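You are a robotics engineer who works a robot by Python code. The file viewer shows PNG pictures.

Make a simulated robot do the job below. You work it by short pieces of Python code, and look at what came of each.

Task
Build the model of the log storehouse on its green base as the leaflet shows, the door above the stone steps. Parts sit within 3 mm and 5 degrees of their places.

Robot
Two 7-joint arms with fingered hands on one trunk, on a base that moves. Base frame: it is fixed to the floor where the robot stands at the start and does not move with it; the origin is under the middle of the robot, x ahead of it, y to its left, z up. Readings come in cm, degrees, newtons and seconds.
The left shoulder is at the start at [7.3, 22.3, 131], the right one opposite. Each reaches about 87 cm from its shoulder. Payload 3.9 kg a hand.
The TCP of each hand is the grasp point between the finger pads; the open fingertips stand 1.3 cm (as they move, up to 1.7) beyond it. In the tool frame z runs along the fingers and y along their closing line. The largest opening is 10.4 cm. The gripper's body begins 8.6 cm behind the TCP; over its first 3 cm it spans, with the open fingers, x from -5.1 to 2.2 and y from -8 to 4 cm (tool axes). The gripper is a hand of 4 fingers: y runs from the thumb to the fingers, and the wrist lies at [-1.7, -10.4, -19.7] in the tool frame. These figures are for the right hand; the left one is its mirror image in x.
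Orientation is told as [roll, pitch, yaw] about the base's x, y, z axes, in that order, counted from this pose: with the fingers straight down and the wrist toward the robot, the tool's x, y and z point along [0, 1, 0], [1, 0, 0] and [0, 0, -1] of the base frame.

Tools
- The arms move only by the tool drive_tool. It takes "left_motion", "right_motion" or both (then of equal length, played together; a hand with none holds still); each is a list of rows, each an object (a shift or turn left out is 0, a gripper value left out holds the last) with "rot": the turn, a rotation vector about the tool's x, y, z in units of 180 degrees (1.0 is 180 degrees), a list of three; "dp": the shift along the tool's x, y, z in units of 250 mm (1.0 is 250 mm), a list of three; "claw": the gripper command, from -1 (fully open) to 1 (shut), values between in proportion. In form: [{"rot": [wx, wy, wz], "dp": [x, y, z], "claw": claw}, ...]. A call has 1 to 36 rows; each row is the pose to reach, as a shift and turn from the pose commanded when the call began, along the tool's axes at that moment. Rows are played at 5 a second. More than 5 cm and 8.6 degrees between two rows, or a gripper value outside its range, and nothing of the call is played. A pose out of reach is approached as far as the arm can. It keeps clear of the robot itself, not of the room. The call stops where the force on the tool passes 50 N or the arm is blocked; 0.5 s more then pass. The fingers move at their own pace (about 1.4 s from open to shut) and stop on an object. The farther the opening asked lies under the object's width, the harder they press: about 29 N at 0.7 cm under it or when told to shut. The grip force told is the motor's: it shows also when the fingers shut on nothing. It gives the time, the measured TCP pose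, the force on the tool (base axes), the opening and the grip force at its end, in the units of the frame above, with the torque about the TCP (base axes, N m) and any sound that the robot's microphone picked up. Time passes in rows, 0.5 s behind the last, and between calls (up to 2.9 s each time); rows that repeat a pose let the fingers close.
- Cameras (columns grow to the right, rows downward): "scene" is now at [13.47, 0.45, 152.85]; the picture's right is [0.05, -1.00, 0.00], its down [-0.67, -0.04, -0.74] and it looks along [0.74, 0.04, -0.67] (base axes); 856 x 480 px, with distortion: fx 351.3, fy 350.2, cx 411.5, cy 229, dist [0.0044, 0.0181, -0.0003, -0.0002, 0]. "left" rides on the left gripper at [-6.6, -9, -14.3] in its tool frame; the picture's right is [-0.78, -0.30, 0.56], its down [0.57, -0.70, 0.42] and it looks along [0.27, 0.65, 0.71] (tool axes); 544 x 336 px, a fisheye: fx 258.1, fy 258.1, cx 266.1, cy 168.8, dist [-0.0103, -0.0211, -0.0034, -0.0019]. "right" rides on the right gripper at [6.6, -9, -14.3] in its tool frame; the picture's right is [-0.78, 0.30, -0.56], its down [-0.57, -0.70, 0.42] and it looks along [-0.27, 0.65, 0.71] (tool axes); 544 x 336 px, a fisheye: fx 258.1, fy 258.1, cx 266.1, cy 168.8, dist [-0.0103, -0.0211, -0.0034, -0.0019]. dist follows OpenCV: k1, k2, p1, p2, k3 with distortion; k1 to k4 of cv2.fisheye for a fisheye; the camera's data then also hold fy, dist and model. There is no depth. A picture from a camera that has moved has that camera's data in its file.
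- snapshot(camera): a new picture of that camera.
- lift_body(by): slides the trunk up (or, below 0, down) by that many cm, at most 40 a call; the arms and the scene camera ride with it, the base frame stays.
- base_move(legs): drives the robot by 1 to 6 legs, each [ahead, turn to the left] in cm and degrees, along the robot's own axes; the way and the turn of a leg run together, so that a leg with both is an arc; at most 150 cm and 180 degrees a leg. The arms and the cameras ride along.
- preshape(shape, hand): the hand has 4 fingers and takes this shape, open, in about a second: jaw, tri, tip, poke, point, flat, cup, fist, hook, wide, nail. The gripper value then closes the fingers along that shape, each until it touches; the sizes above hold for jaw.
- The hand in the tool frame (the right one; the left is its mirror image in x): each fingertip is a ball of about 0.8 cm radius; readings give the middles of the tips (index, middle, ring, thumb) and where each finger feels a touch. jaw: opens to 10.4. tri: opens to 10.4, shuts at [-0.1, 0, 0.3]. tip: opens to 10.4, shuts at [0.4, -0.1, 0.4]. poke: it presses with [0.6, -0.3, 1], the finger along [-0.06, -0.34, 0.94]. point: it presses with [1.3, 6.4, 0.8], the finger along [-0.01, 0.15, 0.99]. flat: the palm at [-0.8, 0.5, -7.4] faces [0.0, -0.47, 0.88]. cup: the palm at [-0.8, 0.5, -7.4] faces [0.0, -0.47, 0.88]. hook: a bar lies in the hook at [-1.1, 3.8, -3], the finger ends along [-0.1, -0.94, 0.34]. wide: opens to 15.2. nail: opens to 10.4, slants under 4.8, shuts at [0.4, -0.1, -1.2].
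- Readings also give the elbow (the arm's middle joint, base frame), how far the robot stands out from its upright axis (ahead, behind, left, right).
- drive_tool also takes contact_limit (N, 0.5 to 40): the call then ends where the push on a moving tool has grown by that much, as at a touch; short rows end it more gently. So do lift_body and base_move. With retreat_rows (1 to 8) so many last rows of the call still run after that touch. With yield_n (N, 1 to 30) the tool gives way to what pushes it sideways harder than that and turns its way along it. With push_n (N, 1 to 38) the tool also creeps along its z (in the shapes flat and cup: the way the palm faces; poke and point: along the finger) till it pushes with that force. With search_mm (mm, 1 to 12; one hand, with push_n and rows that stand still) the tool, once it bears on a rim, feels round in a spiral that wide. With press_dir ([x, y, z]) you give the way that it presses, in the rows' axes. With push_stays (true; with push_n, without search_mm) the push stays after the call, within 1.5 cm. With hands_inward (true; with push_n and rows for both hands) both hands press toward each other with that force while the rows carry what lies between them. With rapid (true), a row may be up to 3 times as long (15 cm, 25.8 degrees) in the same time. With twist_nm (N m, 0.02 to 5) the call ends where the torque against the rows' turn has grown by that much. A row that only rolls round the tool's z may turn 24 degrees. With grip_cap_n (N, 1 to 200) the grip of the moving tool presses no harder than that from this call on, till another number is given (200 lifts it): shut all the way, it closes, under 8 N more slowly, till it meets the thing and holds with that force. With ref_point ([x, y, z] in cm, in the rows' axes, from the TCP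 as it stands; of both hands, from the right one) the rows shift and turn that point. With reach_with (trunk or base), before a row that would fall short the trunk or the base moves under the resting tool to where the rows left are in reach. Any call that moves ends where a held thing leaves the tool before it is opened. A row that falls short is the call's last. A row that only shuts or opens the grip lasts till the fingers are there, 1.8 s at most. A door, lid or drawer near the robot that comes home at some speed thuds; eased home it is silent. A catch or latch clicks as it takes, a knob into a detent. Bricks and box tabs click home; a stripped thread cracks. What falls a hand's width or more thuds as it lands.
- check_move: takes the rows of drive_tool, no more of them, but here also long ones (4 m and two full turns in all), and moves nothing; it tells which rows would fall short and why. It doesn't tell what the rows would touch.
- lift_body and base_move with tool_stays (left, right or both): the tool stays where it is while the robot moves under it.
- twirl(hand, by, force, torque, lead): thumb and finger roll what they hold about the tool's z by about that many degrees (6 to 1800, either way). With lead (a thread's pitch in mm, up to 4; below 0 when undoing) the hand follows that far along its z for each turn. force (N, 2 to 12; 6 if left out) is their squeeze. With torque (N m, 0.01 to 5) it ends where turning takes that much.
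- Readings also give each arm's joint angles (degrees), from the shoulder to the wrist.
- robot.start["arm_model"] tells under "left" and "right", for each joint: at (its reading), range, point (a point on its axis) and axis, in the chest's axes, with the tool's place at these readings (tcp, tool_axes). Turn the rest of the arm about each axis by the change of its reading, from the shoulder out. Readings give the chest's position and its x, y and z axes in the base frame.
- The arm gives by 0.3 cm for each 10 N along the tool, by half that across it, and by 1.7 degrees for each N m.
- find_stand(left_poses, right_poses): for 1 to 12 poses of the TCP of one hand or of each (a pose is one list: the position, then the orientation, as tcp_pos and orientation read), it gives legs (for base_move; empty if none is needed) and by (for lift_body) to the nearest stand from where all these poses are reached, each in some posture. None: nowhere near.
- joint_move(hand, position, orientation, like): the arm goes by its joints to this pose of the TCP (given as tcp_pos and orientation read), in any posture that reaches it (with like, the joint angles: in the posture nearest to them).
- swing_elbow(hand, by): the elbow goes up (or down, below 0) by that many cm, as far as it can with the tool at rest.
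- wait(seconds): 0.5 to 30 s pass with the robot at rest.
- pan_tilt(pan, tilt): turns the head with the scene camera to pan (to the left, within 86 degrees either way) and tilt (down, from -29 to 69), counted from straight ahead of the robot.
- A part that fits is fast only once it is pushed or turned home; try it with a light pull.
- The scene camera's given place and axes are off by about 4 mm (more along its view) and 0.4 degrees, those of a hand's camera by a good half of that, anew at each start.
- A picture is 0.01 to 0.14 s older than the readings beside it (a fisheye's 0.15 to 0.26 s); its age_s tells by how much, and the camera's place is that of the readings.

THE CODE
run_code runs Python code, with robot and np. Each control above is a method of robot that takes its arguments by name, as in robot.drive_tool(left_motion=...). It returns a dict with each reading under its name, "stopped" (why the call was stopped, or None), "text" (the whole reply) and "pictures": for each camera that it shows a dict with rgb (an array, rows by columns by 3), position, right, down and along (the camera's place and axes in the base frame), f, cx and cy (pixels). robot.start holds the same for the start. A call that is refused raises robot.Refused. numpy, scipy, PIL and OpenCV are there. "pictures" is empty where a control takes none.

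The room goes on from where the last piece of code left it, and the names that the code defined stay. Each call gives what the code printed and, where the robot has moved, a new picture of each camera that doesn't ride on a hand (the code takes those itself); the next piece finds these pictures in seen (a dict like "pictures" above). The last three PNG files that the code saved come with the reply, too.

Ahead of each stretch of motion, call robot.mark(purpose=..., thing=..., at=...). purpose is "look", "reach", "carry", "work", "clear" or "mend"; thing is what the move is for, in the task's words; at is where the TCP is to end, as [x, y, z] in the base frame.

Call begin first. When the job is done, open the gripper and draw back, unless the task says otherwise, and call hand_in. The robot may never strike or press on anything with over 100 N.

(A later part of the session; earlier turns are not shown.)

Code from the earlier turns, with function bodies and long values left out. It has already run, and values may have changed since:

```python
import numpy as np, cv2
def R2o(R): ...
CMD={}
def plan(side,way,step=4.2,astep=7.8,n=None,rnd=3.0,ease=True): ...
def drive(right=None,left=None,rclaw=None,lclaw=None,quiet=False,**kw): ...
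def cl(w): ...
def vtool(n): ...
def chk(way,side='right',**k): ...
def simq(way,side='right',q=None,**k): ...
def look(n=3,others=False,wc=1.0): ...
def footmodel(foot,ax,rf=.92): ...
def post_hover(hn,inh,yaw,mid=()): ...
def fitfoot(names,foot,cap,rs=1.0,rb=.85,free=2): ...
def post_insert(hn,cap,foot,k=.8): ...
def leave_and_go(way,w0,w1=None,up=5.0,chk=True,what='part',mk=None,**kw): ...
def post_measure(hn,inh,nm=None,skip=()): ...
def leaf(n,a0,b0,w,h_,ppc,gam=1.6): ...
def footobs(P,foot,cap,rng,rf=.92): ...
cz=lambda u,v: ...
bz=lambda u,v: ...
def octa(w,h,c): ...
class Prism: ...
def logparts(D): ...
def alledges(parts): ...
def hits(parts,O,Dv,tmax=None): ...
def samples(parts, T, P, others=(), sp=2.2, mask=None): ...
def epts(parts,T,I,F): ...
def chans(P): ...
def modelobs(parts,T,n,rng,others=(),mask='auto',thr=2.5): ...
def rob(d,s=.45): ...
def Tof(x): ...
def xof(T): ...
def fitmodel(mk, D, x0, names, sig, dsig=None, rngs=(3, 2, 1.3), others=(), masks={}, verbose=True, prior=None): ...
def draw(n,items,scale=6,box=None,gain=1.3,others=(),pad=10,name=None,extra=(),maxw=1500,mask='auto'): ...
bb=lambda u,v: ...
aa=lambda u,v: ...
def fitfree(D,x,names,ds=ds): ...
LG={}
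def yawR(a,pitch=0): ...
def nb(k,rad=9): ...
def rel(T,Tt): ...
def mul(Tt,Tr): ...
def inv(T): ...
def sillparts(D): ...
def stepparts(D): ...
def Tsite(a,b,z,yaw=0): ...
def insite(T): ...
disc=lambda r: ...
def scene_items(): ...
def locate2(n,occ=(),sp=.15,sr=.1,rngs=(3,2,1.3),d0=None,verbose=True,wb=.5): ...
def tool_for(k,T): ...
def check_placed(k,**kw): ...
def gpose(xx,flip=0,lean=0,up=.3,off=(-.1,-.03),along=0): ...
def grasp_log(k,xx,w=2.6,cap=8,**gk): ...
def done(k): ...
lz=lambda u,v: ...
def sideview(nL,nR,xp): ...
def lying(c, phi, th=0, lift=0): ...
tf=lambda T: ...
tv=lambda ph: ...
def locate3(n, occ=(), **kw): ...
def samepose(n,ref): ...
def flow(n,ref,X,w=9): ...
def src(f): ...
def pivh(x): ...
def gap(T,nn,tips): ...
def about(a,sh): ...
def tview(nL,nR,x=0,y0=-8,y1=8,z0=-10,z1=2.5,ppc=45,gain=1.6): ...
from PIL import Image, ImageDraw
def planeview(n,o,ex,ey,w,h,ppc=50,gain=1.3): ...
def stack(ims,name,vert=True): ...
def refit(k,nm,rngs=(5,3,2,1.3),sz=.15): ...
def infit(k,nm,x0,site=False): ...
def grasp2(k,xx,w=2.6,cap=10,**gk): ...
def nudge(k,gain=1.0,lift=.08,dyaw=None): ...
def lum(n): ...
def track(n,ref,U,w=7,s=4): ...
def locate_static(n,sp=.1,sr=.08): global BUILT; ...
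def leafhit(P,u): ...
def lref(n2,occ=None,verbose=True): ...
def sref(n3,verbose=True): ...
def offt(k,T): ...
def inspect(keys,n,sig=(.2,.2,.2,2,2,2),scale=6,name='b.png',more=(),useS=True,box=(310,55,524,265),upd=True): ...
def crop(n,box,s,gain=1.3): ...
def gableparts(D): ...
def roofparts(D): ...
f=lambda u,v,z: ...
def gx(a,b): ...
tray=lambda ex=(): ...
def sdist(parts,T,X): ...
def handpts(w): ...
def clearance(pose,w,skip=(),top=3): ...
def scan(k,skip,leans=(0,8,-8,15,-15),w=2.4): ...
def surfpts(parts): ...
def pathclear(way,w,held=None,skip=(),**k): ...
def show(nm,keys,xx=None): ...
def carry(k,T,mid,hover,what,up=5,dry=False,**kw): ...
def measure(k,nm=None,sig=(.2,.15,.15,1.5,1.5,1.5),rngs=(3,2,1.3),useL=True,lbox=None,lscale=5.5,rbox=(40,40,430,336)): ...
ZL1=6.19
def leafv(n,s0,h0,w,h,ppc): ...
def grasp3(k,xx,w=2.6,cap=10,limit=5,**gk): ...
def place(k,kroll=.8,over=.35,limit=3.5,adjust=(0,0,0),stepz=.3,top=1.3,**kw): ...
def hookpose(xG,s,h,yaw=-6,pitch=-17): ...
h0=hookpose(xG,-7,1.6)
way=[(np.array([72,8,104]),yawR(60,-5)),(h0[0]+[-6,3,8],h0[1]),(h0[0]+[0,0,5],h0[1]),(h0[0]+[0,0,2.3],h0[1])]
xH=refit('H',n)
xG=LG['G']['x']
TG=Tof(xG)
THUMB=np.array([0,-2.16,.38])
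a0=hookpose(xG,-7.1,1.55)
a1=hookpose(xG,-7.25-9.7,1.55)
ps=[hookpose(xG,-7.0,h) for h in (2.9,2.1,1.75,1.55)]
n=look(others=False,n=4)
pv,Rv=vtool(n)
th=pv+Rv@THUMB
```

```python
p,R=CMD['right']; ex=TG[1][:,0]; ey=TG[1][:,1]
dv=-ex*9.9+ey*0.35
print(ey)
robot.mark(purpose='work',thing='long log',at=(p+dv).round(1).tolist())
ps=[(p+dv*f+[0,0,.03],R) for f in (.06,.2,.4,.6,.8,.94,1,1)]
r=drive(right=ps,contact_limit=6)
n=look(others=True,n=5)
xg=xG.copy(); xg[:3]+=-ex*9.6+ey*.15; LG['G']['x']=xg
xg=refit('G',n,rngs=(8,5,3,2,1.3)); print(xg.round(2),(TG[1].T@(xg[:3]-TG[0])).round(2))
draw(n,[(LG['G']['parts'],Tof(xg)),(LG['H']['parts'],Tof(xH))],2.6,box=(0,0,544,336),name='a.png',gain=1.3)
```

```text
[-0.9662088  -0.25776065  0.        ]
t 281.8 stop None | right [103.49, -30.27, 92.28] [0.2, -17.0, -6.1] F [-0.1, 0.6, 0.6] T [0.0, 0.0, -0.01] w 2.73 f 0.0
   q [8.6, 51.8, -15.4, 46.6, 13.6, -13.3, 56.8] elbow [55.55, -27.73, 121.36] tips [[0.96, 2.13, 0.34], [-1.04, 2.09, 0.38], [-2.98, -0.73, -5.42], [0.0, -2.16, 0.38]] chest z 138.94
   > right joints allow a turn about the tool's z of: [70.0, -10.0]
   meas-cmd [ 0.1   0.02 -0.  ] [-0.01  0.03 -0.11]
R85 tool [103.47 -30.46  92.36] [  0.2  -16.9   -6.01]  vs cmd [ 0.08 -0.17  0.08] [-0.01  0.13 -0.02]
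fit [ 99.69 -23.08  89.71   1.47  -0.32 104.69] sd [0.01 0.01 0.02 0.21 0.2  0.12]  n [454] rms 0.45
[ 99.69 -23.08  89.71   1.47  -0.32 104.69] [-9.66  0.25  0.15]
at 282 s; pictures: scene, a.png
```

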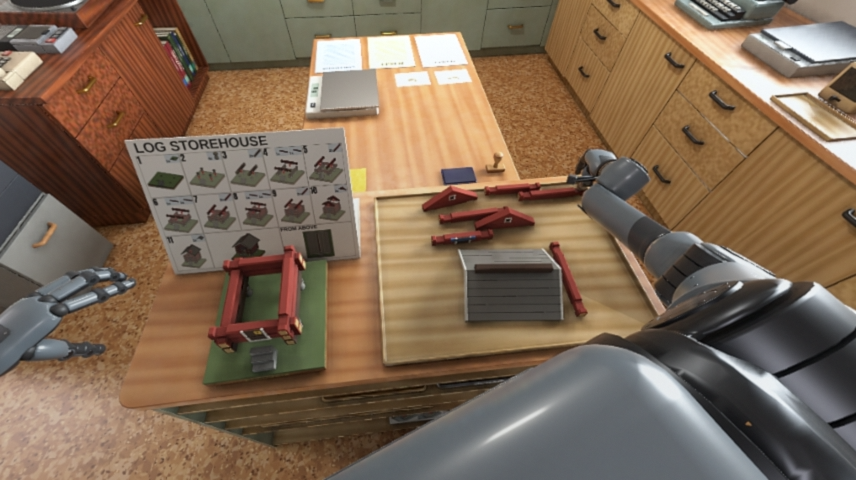

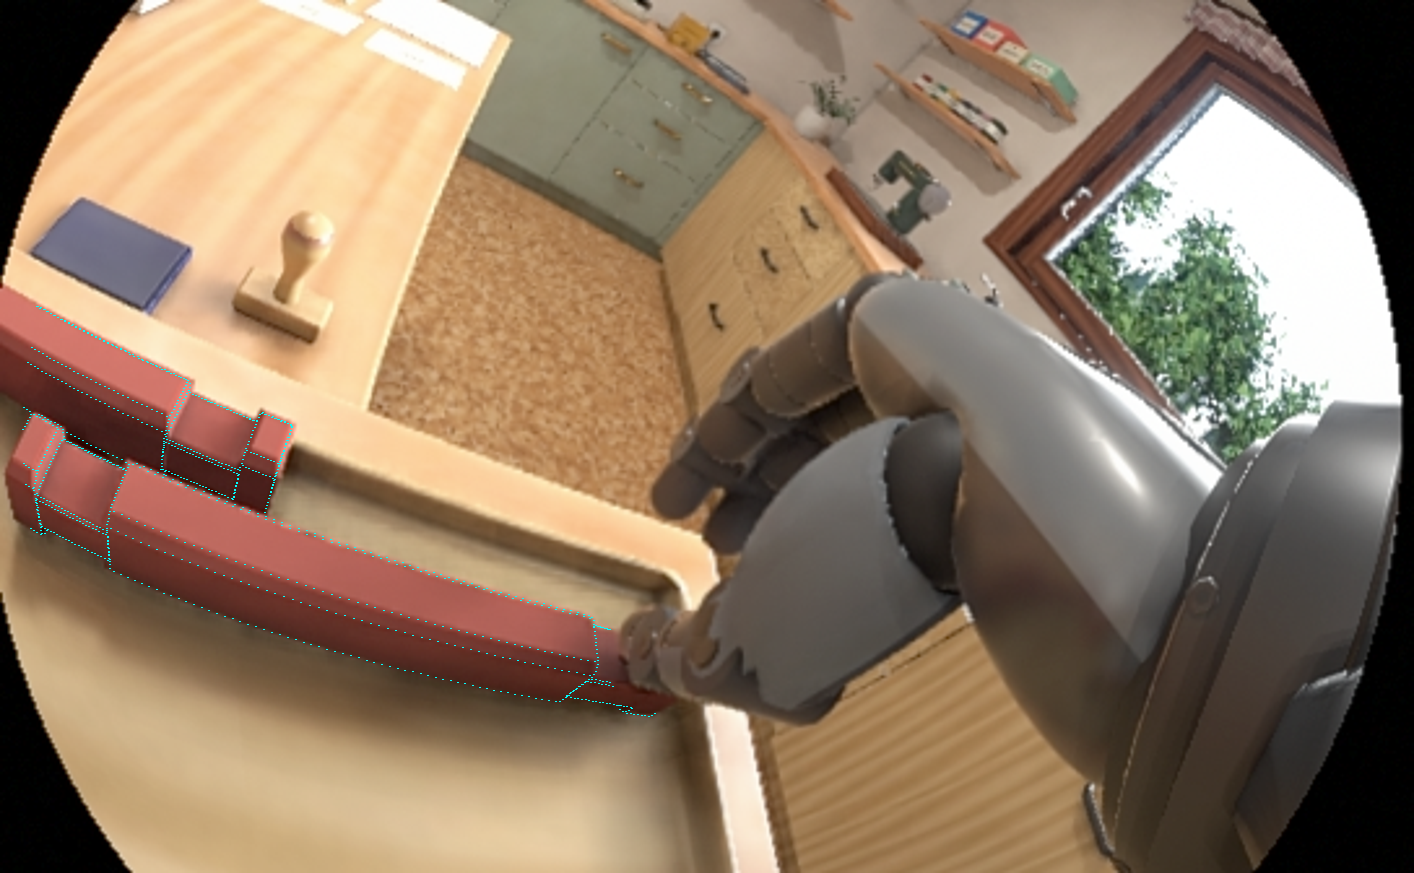

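```python
xg[3:5]=0; xg[2]=89.68; LG['G']['x']=xg.copy()
t,Rg=gpose(xg,flip=180,up=.05,off=(-.1,.15)); print(t,R2o(Rg),clearance((t,Rg),2.6,skip=('G',)))
p,R=CMD['right']
way=[(p+[-.2,.3,2.6],R),(t+[0,0,4.8],Rg),(t+[0,0,3.6],Rg)]
pathclear(way,2.6,rnd=2); print(chk(way,rnd=2)); print(chk(way+[(t,Rg)],rnd=2))
```

```text
[ 99.51882559 -23.02457267  90.08      ] [ 0.          0.         14.68706675] [(0.52, 'H', 'index'), (8.05, 'g2', 'thumb'), (11.62, 'K', 'body')]
clear [(0.6, 'G', 'thumb', '0/10'), (2.3, 'H', 'index', '9/10'), (9.0, 'g2', 'thumb', '9/10'), (12.7, 'K', 'camera', '0/10'), (12.8, 'F', 'thumb', '9/10')]
every row is in reach
right fingertips at the last pose, as now bent (base frame): [[101.3, -21.6, 93.3], [101.8, -23.6, 93.3], [99.5, -26.1, 99.1], [97.3, -23.6, 93.4]]
every row is in reach
right fingertips at the last pose, as now bent (base frame): [[101.3, -21.6, 89.7], [101.8, -23.6, 89.7], [99.5, -26.1, 95.5], [97.3, -23.6, 89.8]]
at 282 s; pictures: scene
```

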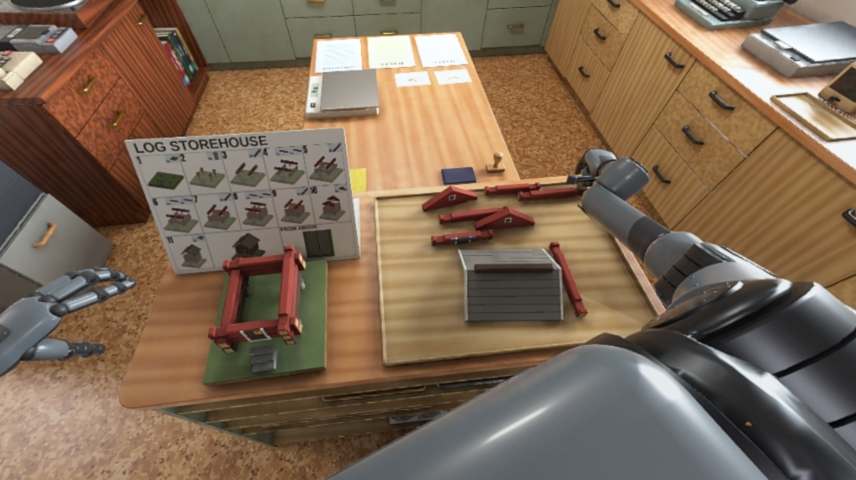

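```python
robot.mark(purpose='reach',thing='long log',at=t.round(1).tolist())
ps,_=plan('right',way,rnd=2); r=drive(right=ps+[ps[-1]],rclaw=cl(2.6))
n=look(others=False,n=5); xx=refit('G',n); print(xx.round(2)); show(n,['G','H'],xx)
t2,Rg2=gpose(xx,flip=180,up=.05,off=(-.1,.15)); print(t2,clearance((t2,Rg2),2.6,skip=('G',)))
```

```text
t 283.6 stop None | right [99.4, -22.97, 93.64] [0.2, -0.3, 14.8] F [-0.6, 0.4, 0.5] T [0.02, -0.01, -0.01] w 2.66 f 0.1
   q [18.7, 74.1, -48.0, 65.6, 74.7, -21.0, 19.3] elbow [59.1, -30.79, 130.38] tips [[0.96, 2.13, 0.34], [-1.04, 2.09, 0.38], [-2.98, -0.73, -5.42], [0.0, -2.16, 0.31]] chest z 138.92
   > right joints allow a turn about the tool's z of: [0.0, 0.0]
   meas-cmd [-0.12  0.05 -0.04] [ 0.27 -0.24  0.11]
R86 tool [ 99.57 -22.94  93.73] [ 0.23 -0.22 14.83]  vs cmd [0.05 0.09 0.05] [ 0.28 -0.16  0.15]
fit [ 99.66 -23.02  89.91   0.43  -0.11 104.48] sd [0.03 0.01 0.06 0.3  0.26 0.16]  n [283] rms 0.47
[ 99.66 -23.02  89.91   0.43  -0.11 104.48]
[ 99.49022187 -22.96316813  90.3136154 ] [(0.51, 'H', 'index'), (8.03, 'g2', 'thumb'), (11.75, 'K', 'body')]
at 284 s; pictures: scene, a.png
```

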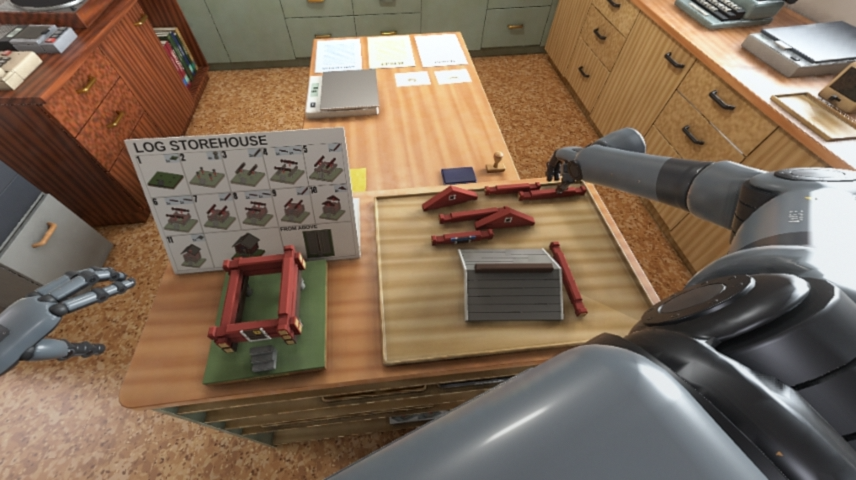

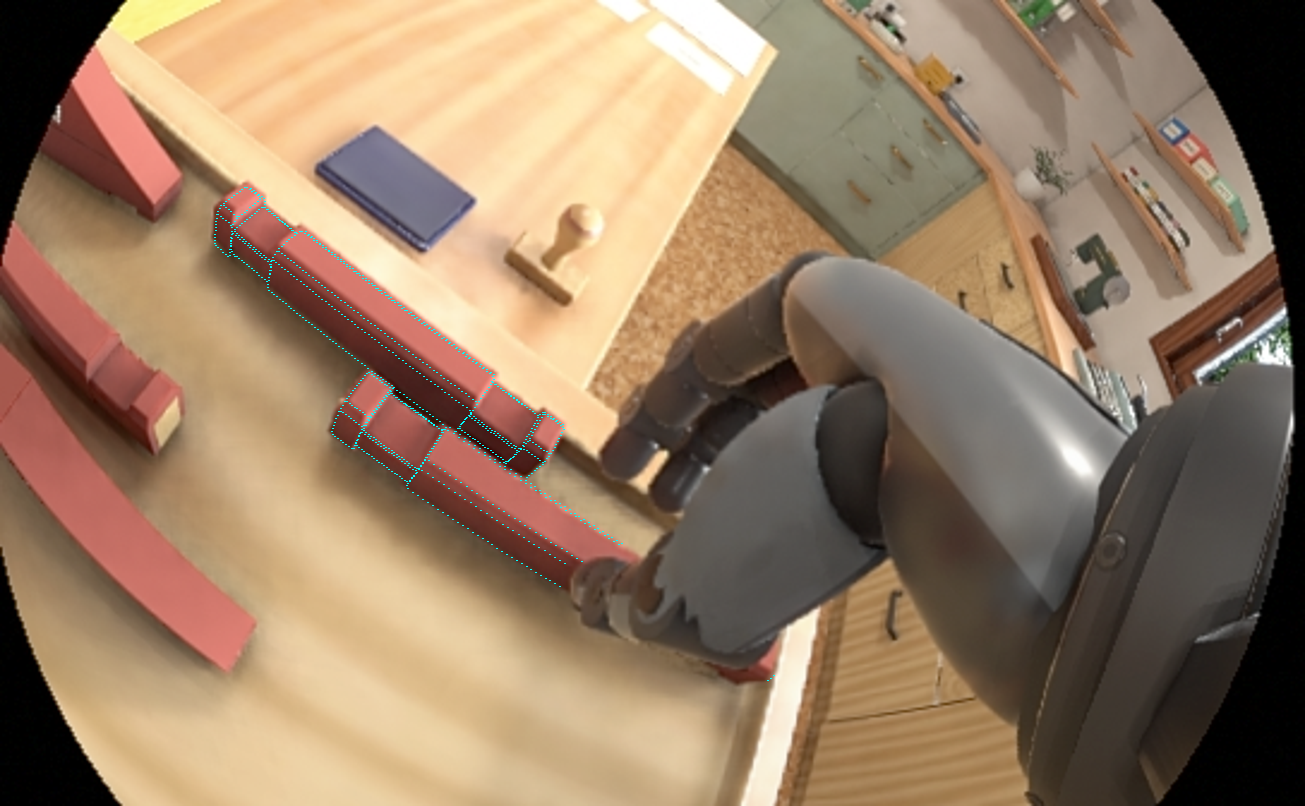

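```python
xx[2]=89.78; xx[3:5]=0
n=grasp2('G',xx,w=2.6,cap=10,flip=180,up=.03)
Tt=Tsite(0,5.5+.04,ZL1+2.4,0); pt,Rt=tool_for('G',Tt); print(pt,R2o(Rt))
Tt2=Tsite(0,5.5+.04,ZL1+2.4,180); pt,Rt=tool_for('G',Tt2); print(pt,R2o(Rt))
```

```text
t 287.0 stop None | right [99.44, -23.11, 90.15] [-0.4, 0.2, 14.5] F [-0.4, -0.7, 0.1] T [0.0, 0.03, -0.03] w 1.42 f 9.2
   q [20.7, 68.1, -49.3, 58.1, 75.5, -20.0, 15.4] elbow [59.49, -28.69, 128.2] tips [[0.72, 1.37, 0.39], [-1.1, 1.38, 0.42], [-3.07, -0.68, -6.11], [-0.04, -1.65, 0.31]] chest z 138.92
   > left_mean force: [0.1, 0.03, 0.19]
   > right_mean force: [-0.09, 0.3, -0.4]
   > right_touch: [[0.76, 0.8, 0.41], [-1.06, 0.7, 0.4], -, [0.0, -1.0, 0.28]]
   > right joints allow a turn about the tool's z of: [0.0, 0.0]
   meas-cmd [-0.05 -0.15 -0.01] [-0.44  0.09  0.02]
R87 tool [ 99.47 -23.08  90.21] [-0.3   0.21 14.46]  vs cmd [-0.02 -0.12  0.05] [-0.35  0.13 -0.03]
spread [0.02 0.01 0.02 0.01 0.04 0.04]
fit [ 99.49 -23.09  89.95   1.89  -1.35 103.49] sd [0.02 0.01 0.03 0.31 0.2  0.13]  n [319] rms 0.46
in hand [-0.04  0.01  0.22] [-178.3    1.7    1. ]
[56.33482966 43.8396954  99.185887  ] [ -1.68265249  -1.65855578 -73.54437676]
[56.25720831 43.78090841 99.185887  ] [ -1.68265249  -1.65855578 106.45562324]
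at 287 s; pictures: scene, a.png
```

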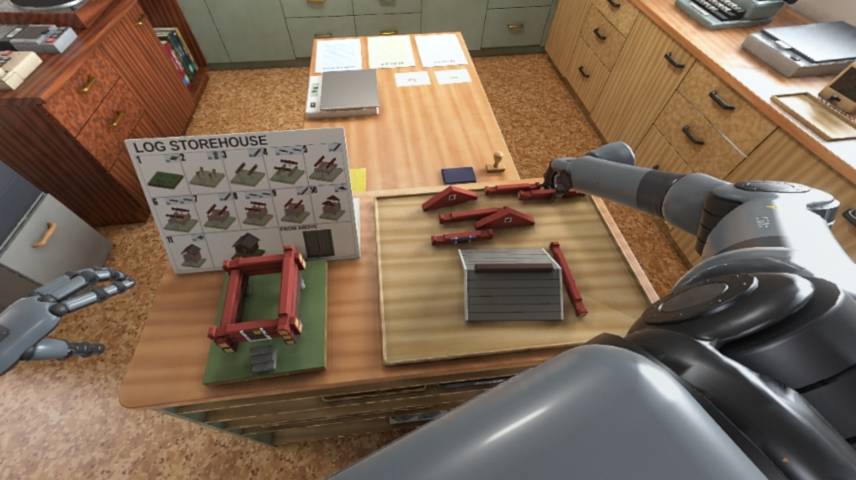

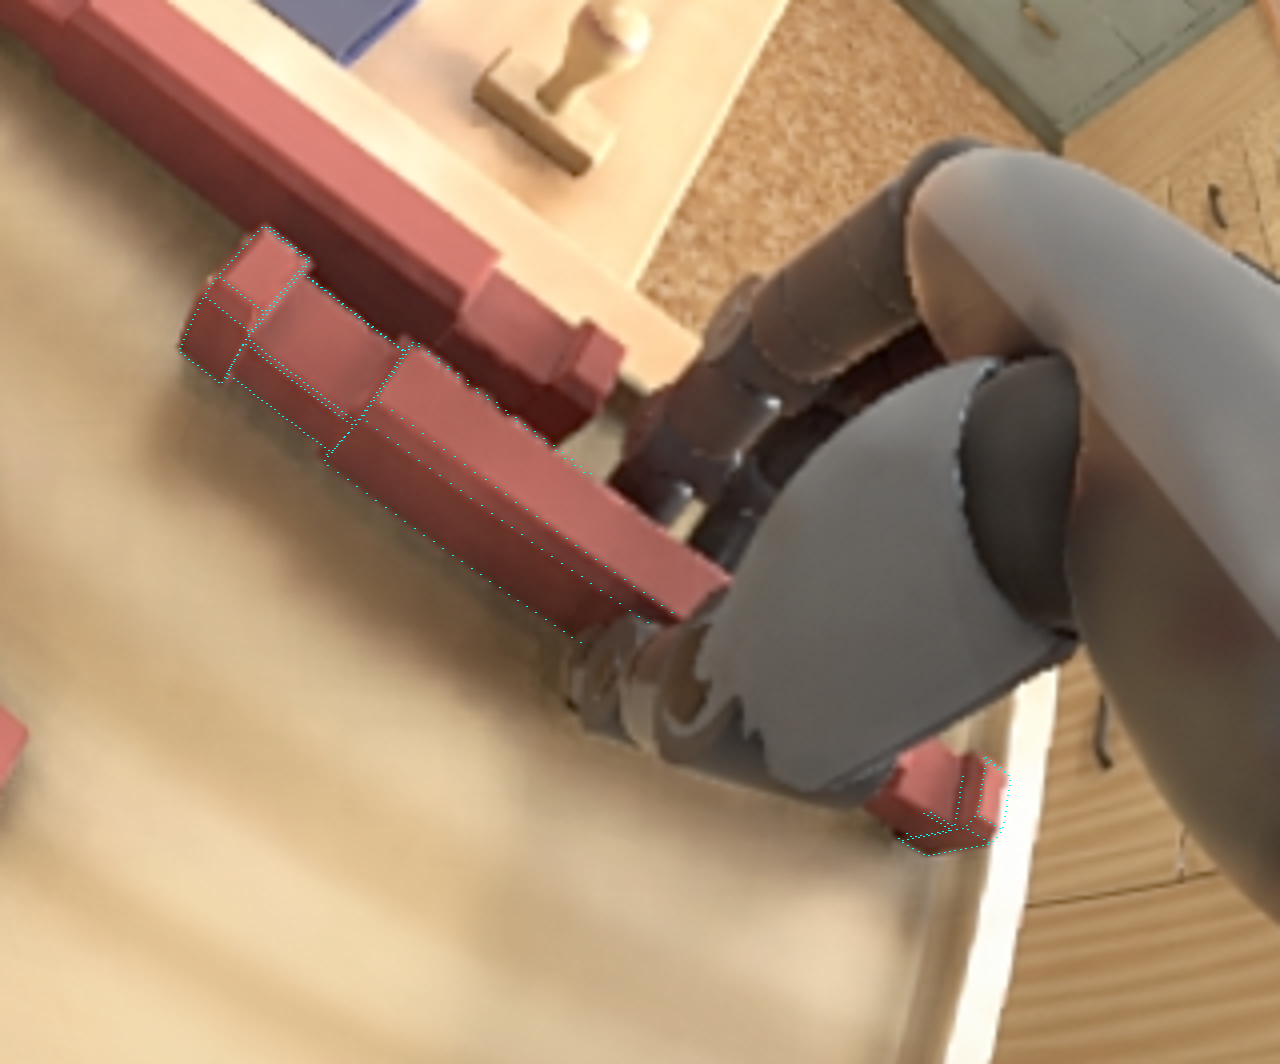

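```python
mid=[(np.array([88,-8,102.5]),yawR(32)),(np.array([66,26,107]),yawR(88))]
w_=carry('G',Tt2,mid,1.9,'long log',up=5,dry=True,step=4.4)
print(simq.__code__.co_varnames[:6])
```

```text
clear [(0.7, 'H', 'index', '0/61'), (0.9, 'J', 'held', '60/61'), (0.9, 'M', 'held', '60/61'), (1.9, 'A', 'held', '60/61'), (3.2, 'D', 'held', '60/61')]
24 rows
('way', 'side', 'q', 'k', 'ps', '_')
at 287 s; pictures: scene
```

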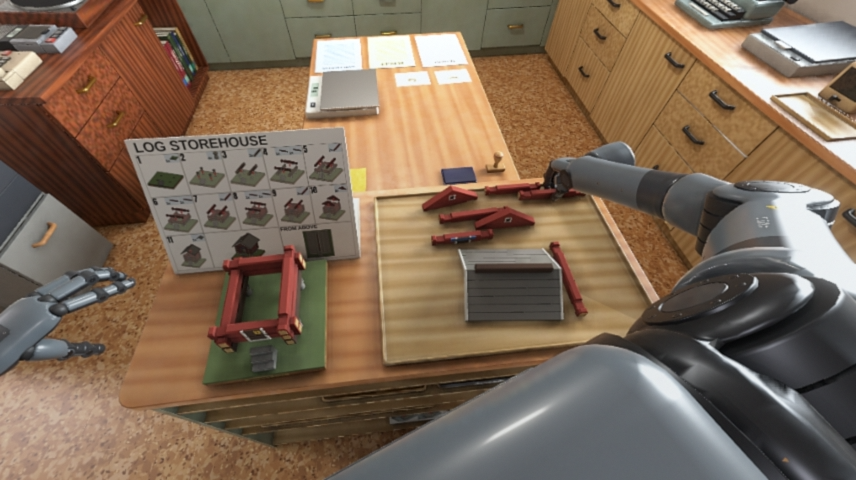

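```python
r=carry('G',Tt2,mid,1.9,'long log',up=5,step=4.4)
n=measure('G')
```

```text
clear [(0.7, 'H', 'index', '0/61'), (0.9, 'J', 'held', '60/61'), (0.9, 'M', 'held', '60/61'), (1.9, 'A', 'held', '60/61'), (3.2, 'D', 'held', '60/61')]
t 292.1 stop None | right [56.41, 43.95, 100.97] [-1.7, -1.6, 106.4] F [0.4, 0.2, -0.1] T [0.04, 0.02, 0.0] w 1.39 f 9.6
   q [55.6, 20.7, -70.7, 86.6, 56.9, -46.7, 0.1] elbow [61.68, -1.31, 124.43] tips [[0.72, 1.37, 0.39], [-1.1, 1.38, 0.42], [-3.0, -0.51, -6.4], [0.05, -1.54, 0.2]] chest z 138.91
   > left_mean force: [-0.2, -0.29, -0.19]
   > right_mean force: [-0.1, 0.07, -1.02]
   > right_touch: [[0.79, 0.89, 0.34], [-1.08, 0.8, 0.34], -, [-0.05, -1.07, 0.32]]
   > right joints allow a turn about the tool's z of: [100.0, -60.0]
   meas-cmd [ 0.15  0.17 -0.12] [-0.05 -0.03 -0.06]
R88 tool [ 56.28  43.96 100.98] [ -1.79  -1.61 106.38]  vs cmd [ 0.03  0.18 -0.1 ] [-0.01 -0.12 -0.08]
coarse [ 0.2 -0.1 -0. ] R88 loc shift [ 0.01  0.08 -0.03] rot [-0.06  0.06  0.03] sd [0.02 0.02 0.01] n 10 1082 rms 0.39
fit [  56.58   43.96  100.64    1.37    0.83 -164.85] sd [0.01 0.01 0.01 0.37 0.08 0.06]  n [298, 234] rms 0.48
in hand [-0.09  0.07  0.34] | off (a,b,z,ang) [ 0.32  0.07  1.67  1.37  0.83 -0.35] | right cam only [ 0.3   0.05  1.71  1.41  0.71 -0.26]
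at 292 s; pictures: scene, a.png, b.png
```

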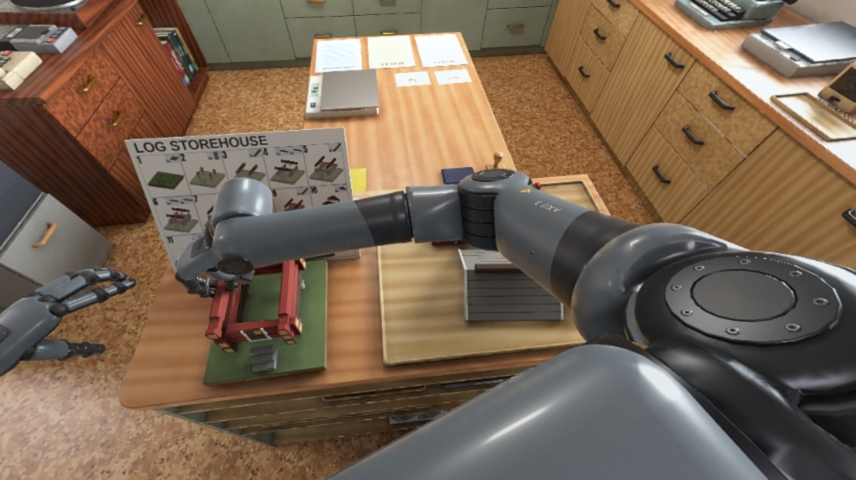

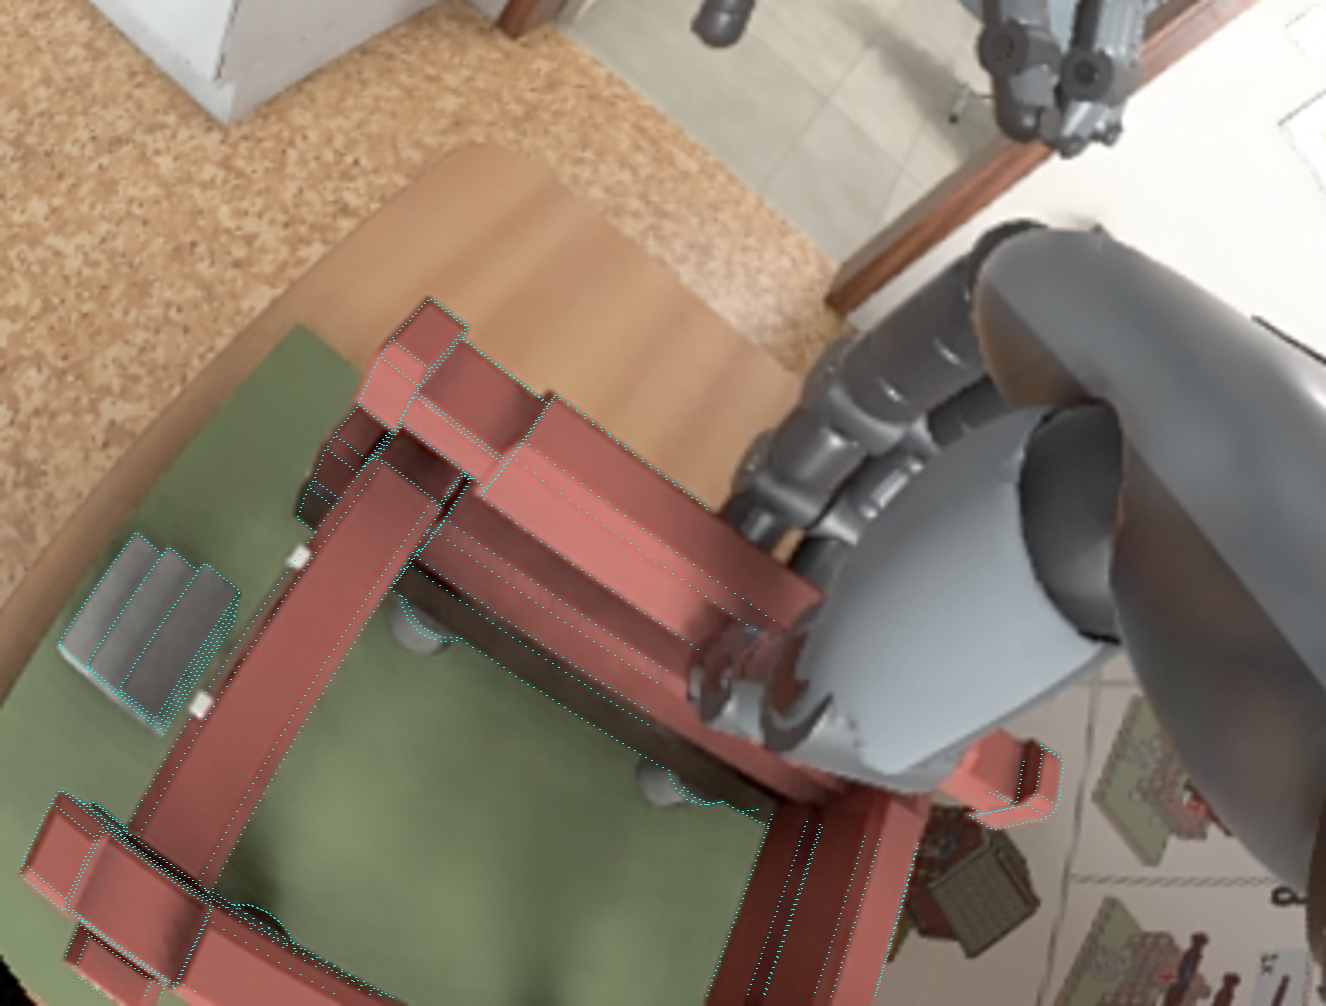

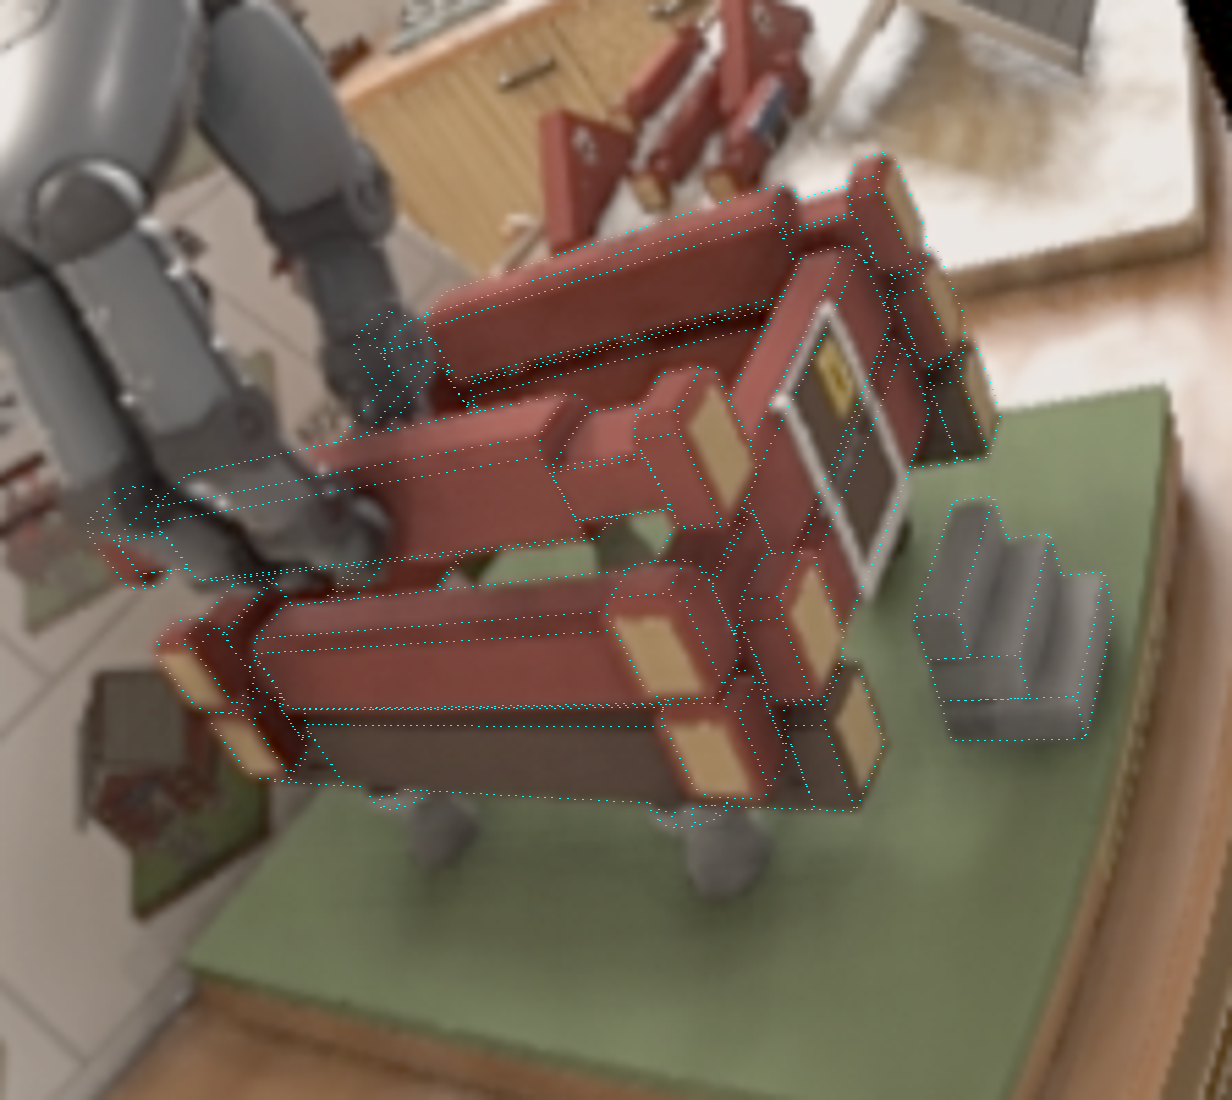

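```python
r=place('G')
n=check_placed('G')
```

```text
t 294.4 stop stopped in row 9 (right hand): the force on the tool changed by as much as was asked; the commanded pose now lies on the row's line, as far along as the tool got | right [56.07, 43.83, 99.35] [-0.9, -2.7, 106.8] F [0.1, -0.2, 1.4] T [0.0, 0.01, 0.01] w 1.35 f 9.9
   q [53.9, 20.2, -71.1, 85.0, 57.6, -44.2, -2.2] elbow [61.43, -1.5, 123.59] tips [[0.72, 1.37, 0.39], [-1.12, 1.33, 0.43], [-2.97, -0.37, -6.48], [-0.05, -1.63, 0.27]] chest z 138.8
   > right_touch: [[0.8, 0.89, 0.35], [-1.01, 0.83, 0.36], -, [-0.01, -1.01, 0.36]]
   > right joints allow a turn about the tool's z of: [100.0, -60.0]
   > stopped in row 9 (right hand): the force on the tool changed by as much as was asked; the commanded pose now lies on the row's line, as far along as the tool got
   meas-cmd [-0.16  0.13  0.4 ] [0.01 0.01 0.07]
   (synced)
R89 tool [56.21 43.73 99.37] [ -1.04  -2.72 106.83]  vs cmd [ 0.14 -0.1   0.02] [ 0.06 -0.13  0.03]
coarse [ 0.1 -0.1 -0. ] R89 loc shift [ 0.06  0.07 -0.03] rot [-0.03  0.16 -0.02] sd [0.01 0.02 0.01] n 10 1014 rms 0.41
fit [  56.32   43.85   99.      0.14   -0.42 -164.29] sd [0.01 0.01 0.01 0.36 0.1  0.08]  n [291, 199] rms 0.5
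in hand [-0.09  0.06  0.32] | off (a,b,z,ang) [ 0.03  0.03  0.03  0.14 -0.42  0.21] | right cam only [ 0.02  0.05 -0.    0.4  -0.06 -0.05]
at 294 s; pictures: scene, a.png, b.png
```

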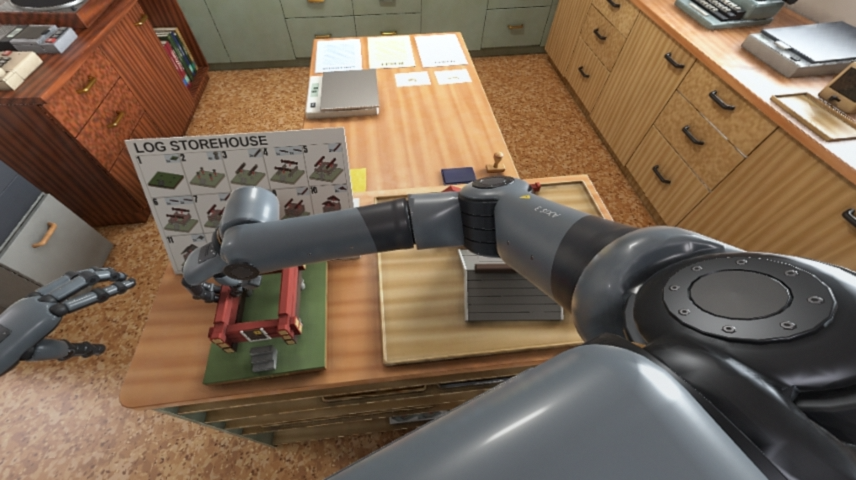

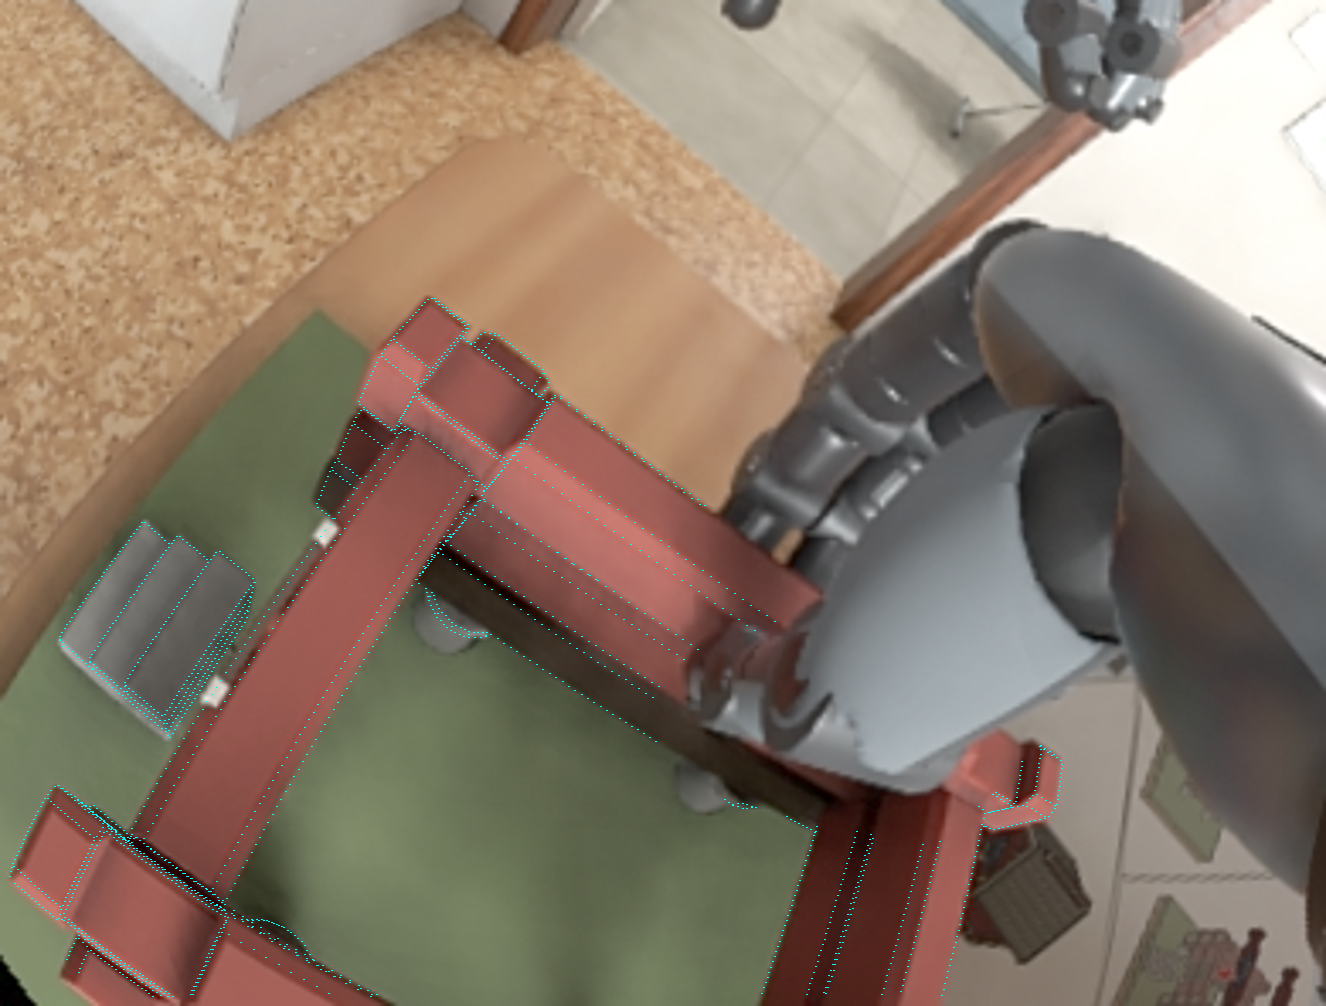

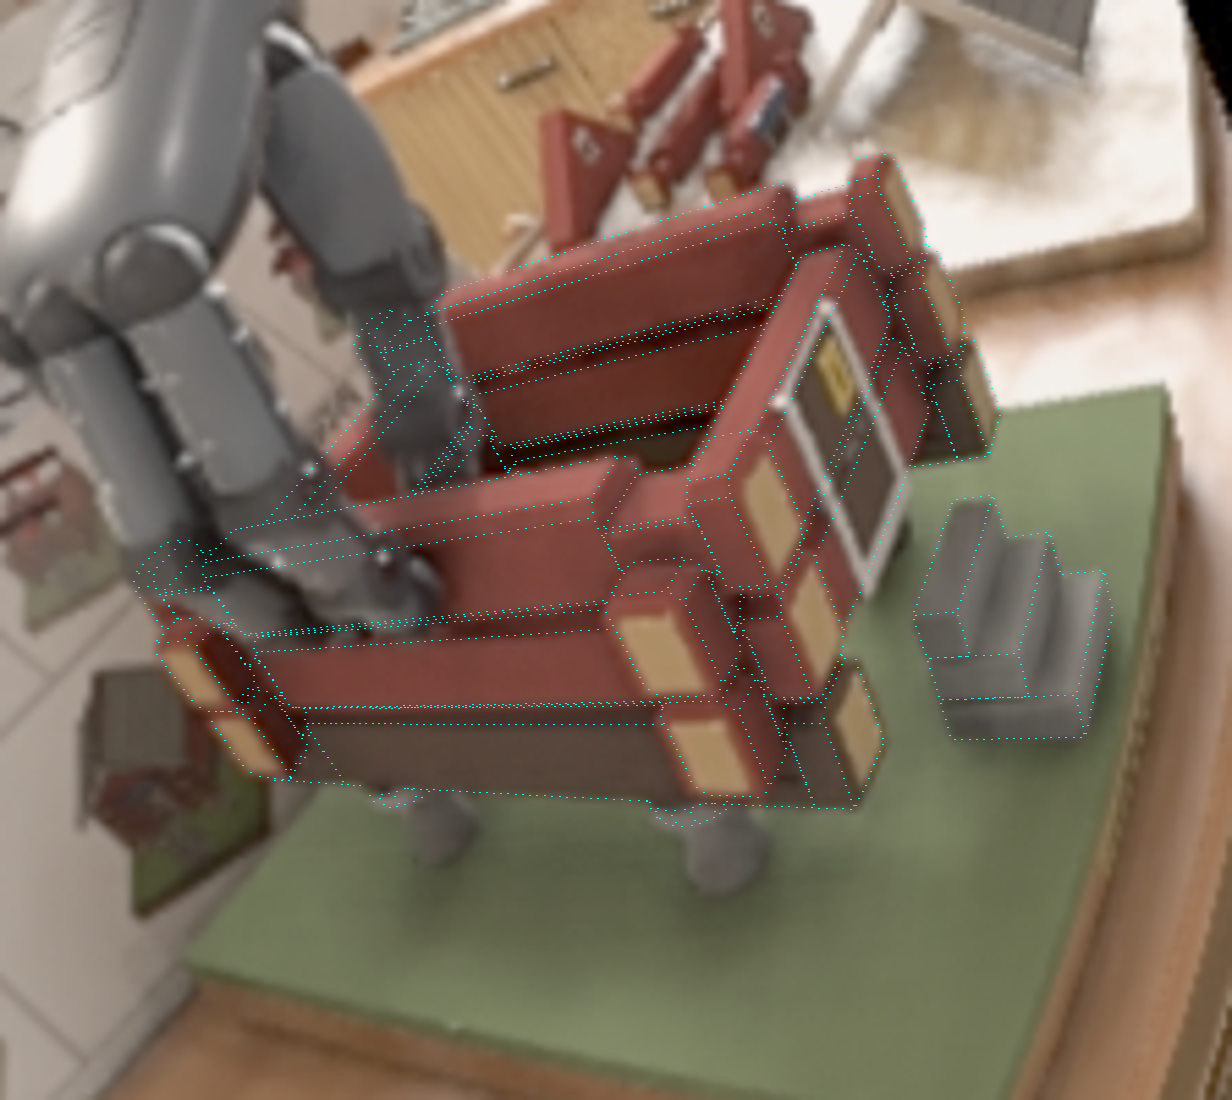

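```python
done('G')
xE=LG['E']['x'].copy(); print(xE.round(2))
for al in (-1,0,.5,1,1.5):
    t,Rg=gpose(xE,flip=180,up=.05,off=(-.1,.15),along=al); print(al,t.round(2),R2o(Rg).round(1),clearance((t,Rg),2.8,skip=('E',)))
for k_ in ('D','J'): print(k_,LG[k_]['inh'][0].round(2),insite(LG[k_]['target']).round(2))
t,Rg=gpose(xE,flip=180,up=.05,off=(-.1,.15))
way=[(np.array([66,27,106]),yawR(68)),(t+[0,0,8],Rg),(t+[0,0,4.2],Rg)]
p,R=CMD['right']; pathclear([(p+[0,0,5],R)]+way,2.8,skip=('G',),rnd=3); print(chk([(p+[0,0,5],R)]+way+[(t,Rg)],rnd=3))
```

```text
[ 81.98   0.03  89.89   0.     0.   105.24]
-1 [82.07 -0.88 90.29] [ 0.   0.  15.2] [(0.37, 'roof', 'thumb'), (1.07, 'F', 'index'), (1.38, 'g2', 'middle')]
0 [81.81  0.08 90.29] [ 0.   0.  15.2] [(0.26, 'roof', 'thumb'), (1.03, 'F', 'index'), (2.36, 'g2', 'middle')]
0.5 [81.68  0.56 90.29] [ 0.   0.  15.2] [(0.21, 'roof', 'thumb'), (1.05, 'F', 'index'), (2.85, 'g2', 'middle')]
1 [81.55  1.05 90.29] [ 0.   0.  15.2] [(0.16, 'roof', 'thumb'), (1.08, 'F', 'middle'), (3.34, 'g2', 'middle')]
1.5 [81.41  1.53 90.29] [ 0.   0.  15.2] [(0.12, 'roof', 'thumb'), (1.06, 'F', 'middle'), (3.84, 'g2', 'middle')]
D [-0.12  0.22  0.36] [ -7.    -0.     4.99   0.     0.   -90.  ]
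J [-0.31  0.07  0.51] [-7.02  0.03  7.39  0.    0.   90.  ]
clear [(1.6, 'A', 'index', '0/42'), (2.6, 'E', 'index', '41/42'), (3.5, 'dk1', 'thumb', '0/42'), (3.6, 'roof', 'thumb', '41/42'), (3.7, 'B', 'thumb', '8/42')]
every row is in reach
right fingertips at the last pose, as now bent (base frame): [[82.9, 1.2, 89.8], [83.3, -0.6, 89.8], [82.1, -2.9, 96.7], [80.2, -0.3, 89.9]]
at 294 s; pictures: scene
```

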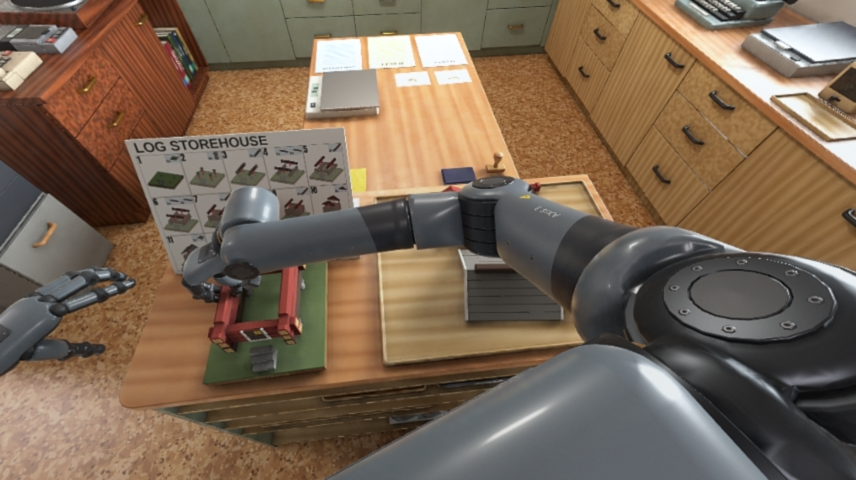

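```python
r=leave_and_go(way,2.6,2.7,what='long log',mk=('door top log',t.round(1)),rnd=3)
n=look(others=True,n=6); xx=refit('E',n); print(xx.round(2))
xr_=refit('roof',n,sz=.1); print(xr_.round(2),LG['roof']['x'].round(2))
show(n,['E','roof','F','g1','g2'],xx)
inspect(['B','G','J','M'],n)
```

```text
t 299.7 stop None | right [81.68, 0.12, 94.37] [0.3, -0.1, 15.5] F [-0.1, 0.2, -0.1] T [0.02, -0.02, -0.01] w 2.67 f 0.0
   q [2.3, 65.0, -39.4, 109.0, 12.5, -51.0, 75.1] elbow [54.0, -32.21, 125.32] tips [[0.97, 2.08, 0.4], [-1.08, 2.13, 0.41], [-3.04, -0.67, -5.4], [0.02, -2.19, 0.38]] chest z 138.83
   > right joints allow a turn about the tool's z of: [90.0, -40.0]
   meas-cmd [-0.13  0.04 -0.12] [ 0.32 -0.02  0.26]
R90 tool [81.64  0.07 94.41] [ 0.34 -0.03 15.27]  vs cmd [-0.17 -0.02 -0.07] [0.34 0.07 0.03]
fit [ 82.09  -0.1   89.77   0.51   0.02 104.92] sd [0.04 0.02 0.09 0.37 0.29 0.22]  n [243] rms 0.56
[ 82.09  -0.1   89.77   0.51   0.02 104.92]
fit [ 71.12 -10.61  88.79  -0.27  -0.4   98.28] sd [0.04 0.03 0.1  0.44 0.21 0.13]  n [124] rms 0.38
[ 71.12 -10.61  88.79  -0.27  -0.4   98.28] [ 71.15 -10.63  88.75  -0.16  -0.17  98.49]
B off (a,b,z, angles) [-0.07  0.09  0.06 -0.15 -0.1   0.01]
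G off (a,b,z, angles) [ 0.07  0.02  0.03  0.36 -0.31  0.02]
J off (a,b,z, angles) [-0.01 -0.    0.1   0.26 -0.27  0.23]
M off (a,b,z, angles) [-0.06  0.11  0.06  0.67  0.69 -1.39]
at 300 s; pictures: scene, a.png, b.png
```

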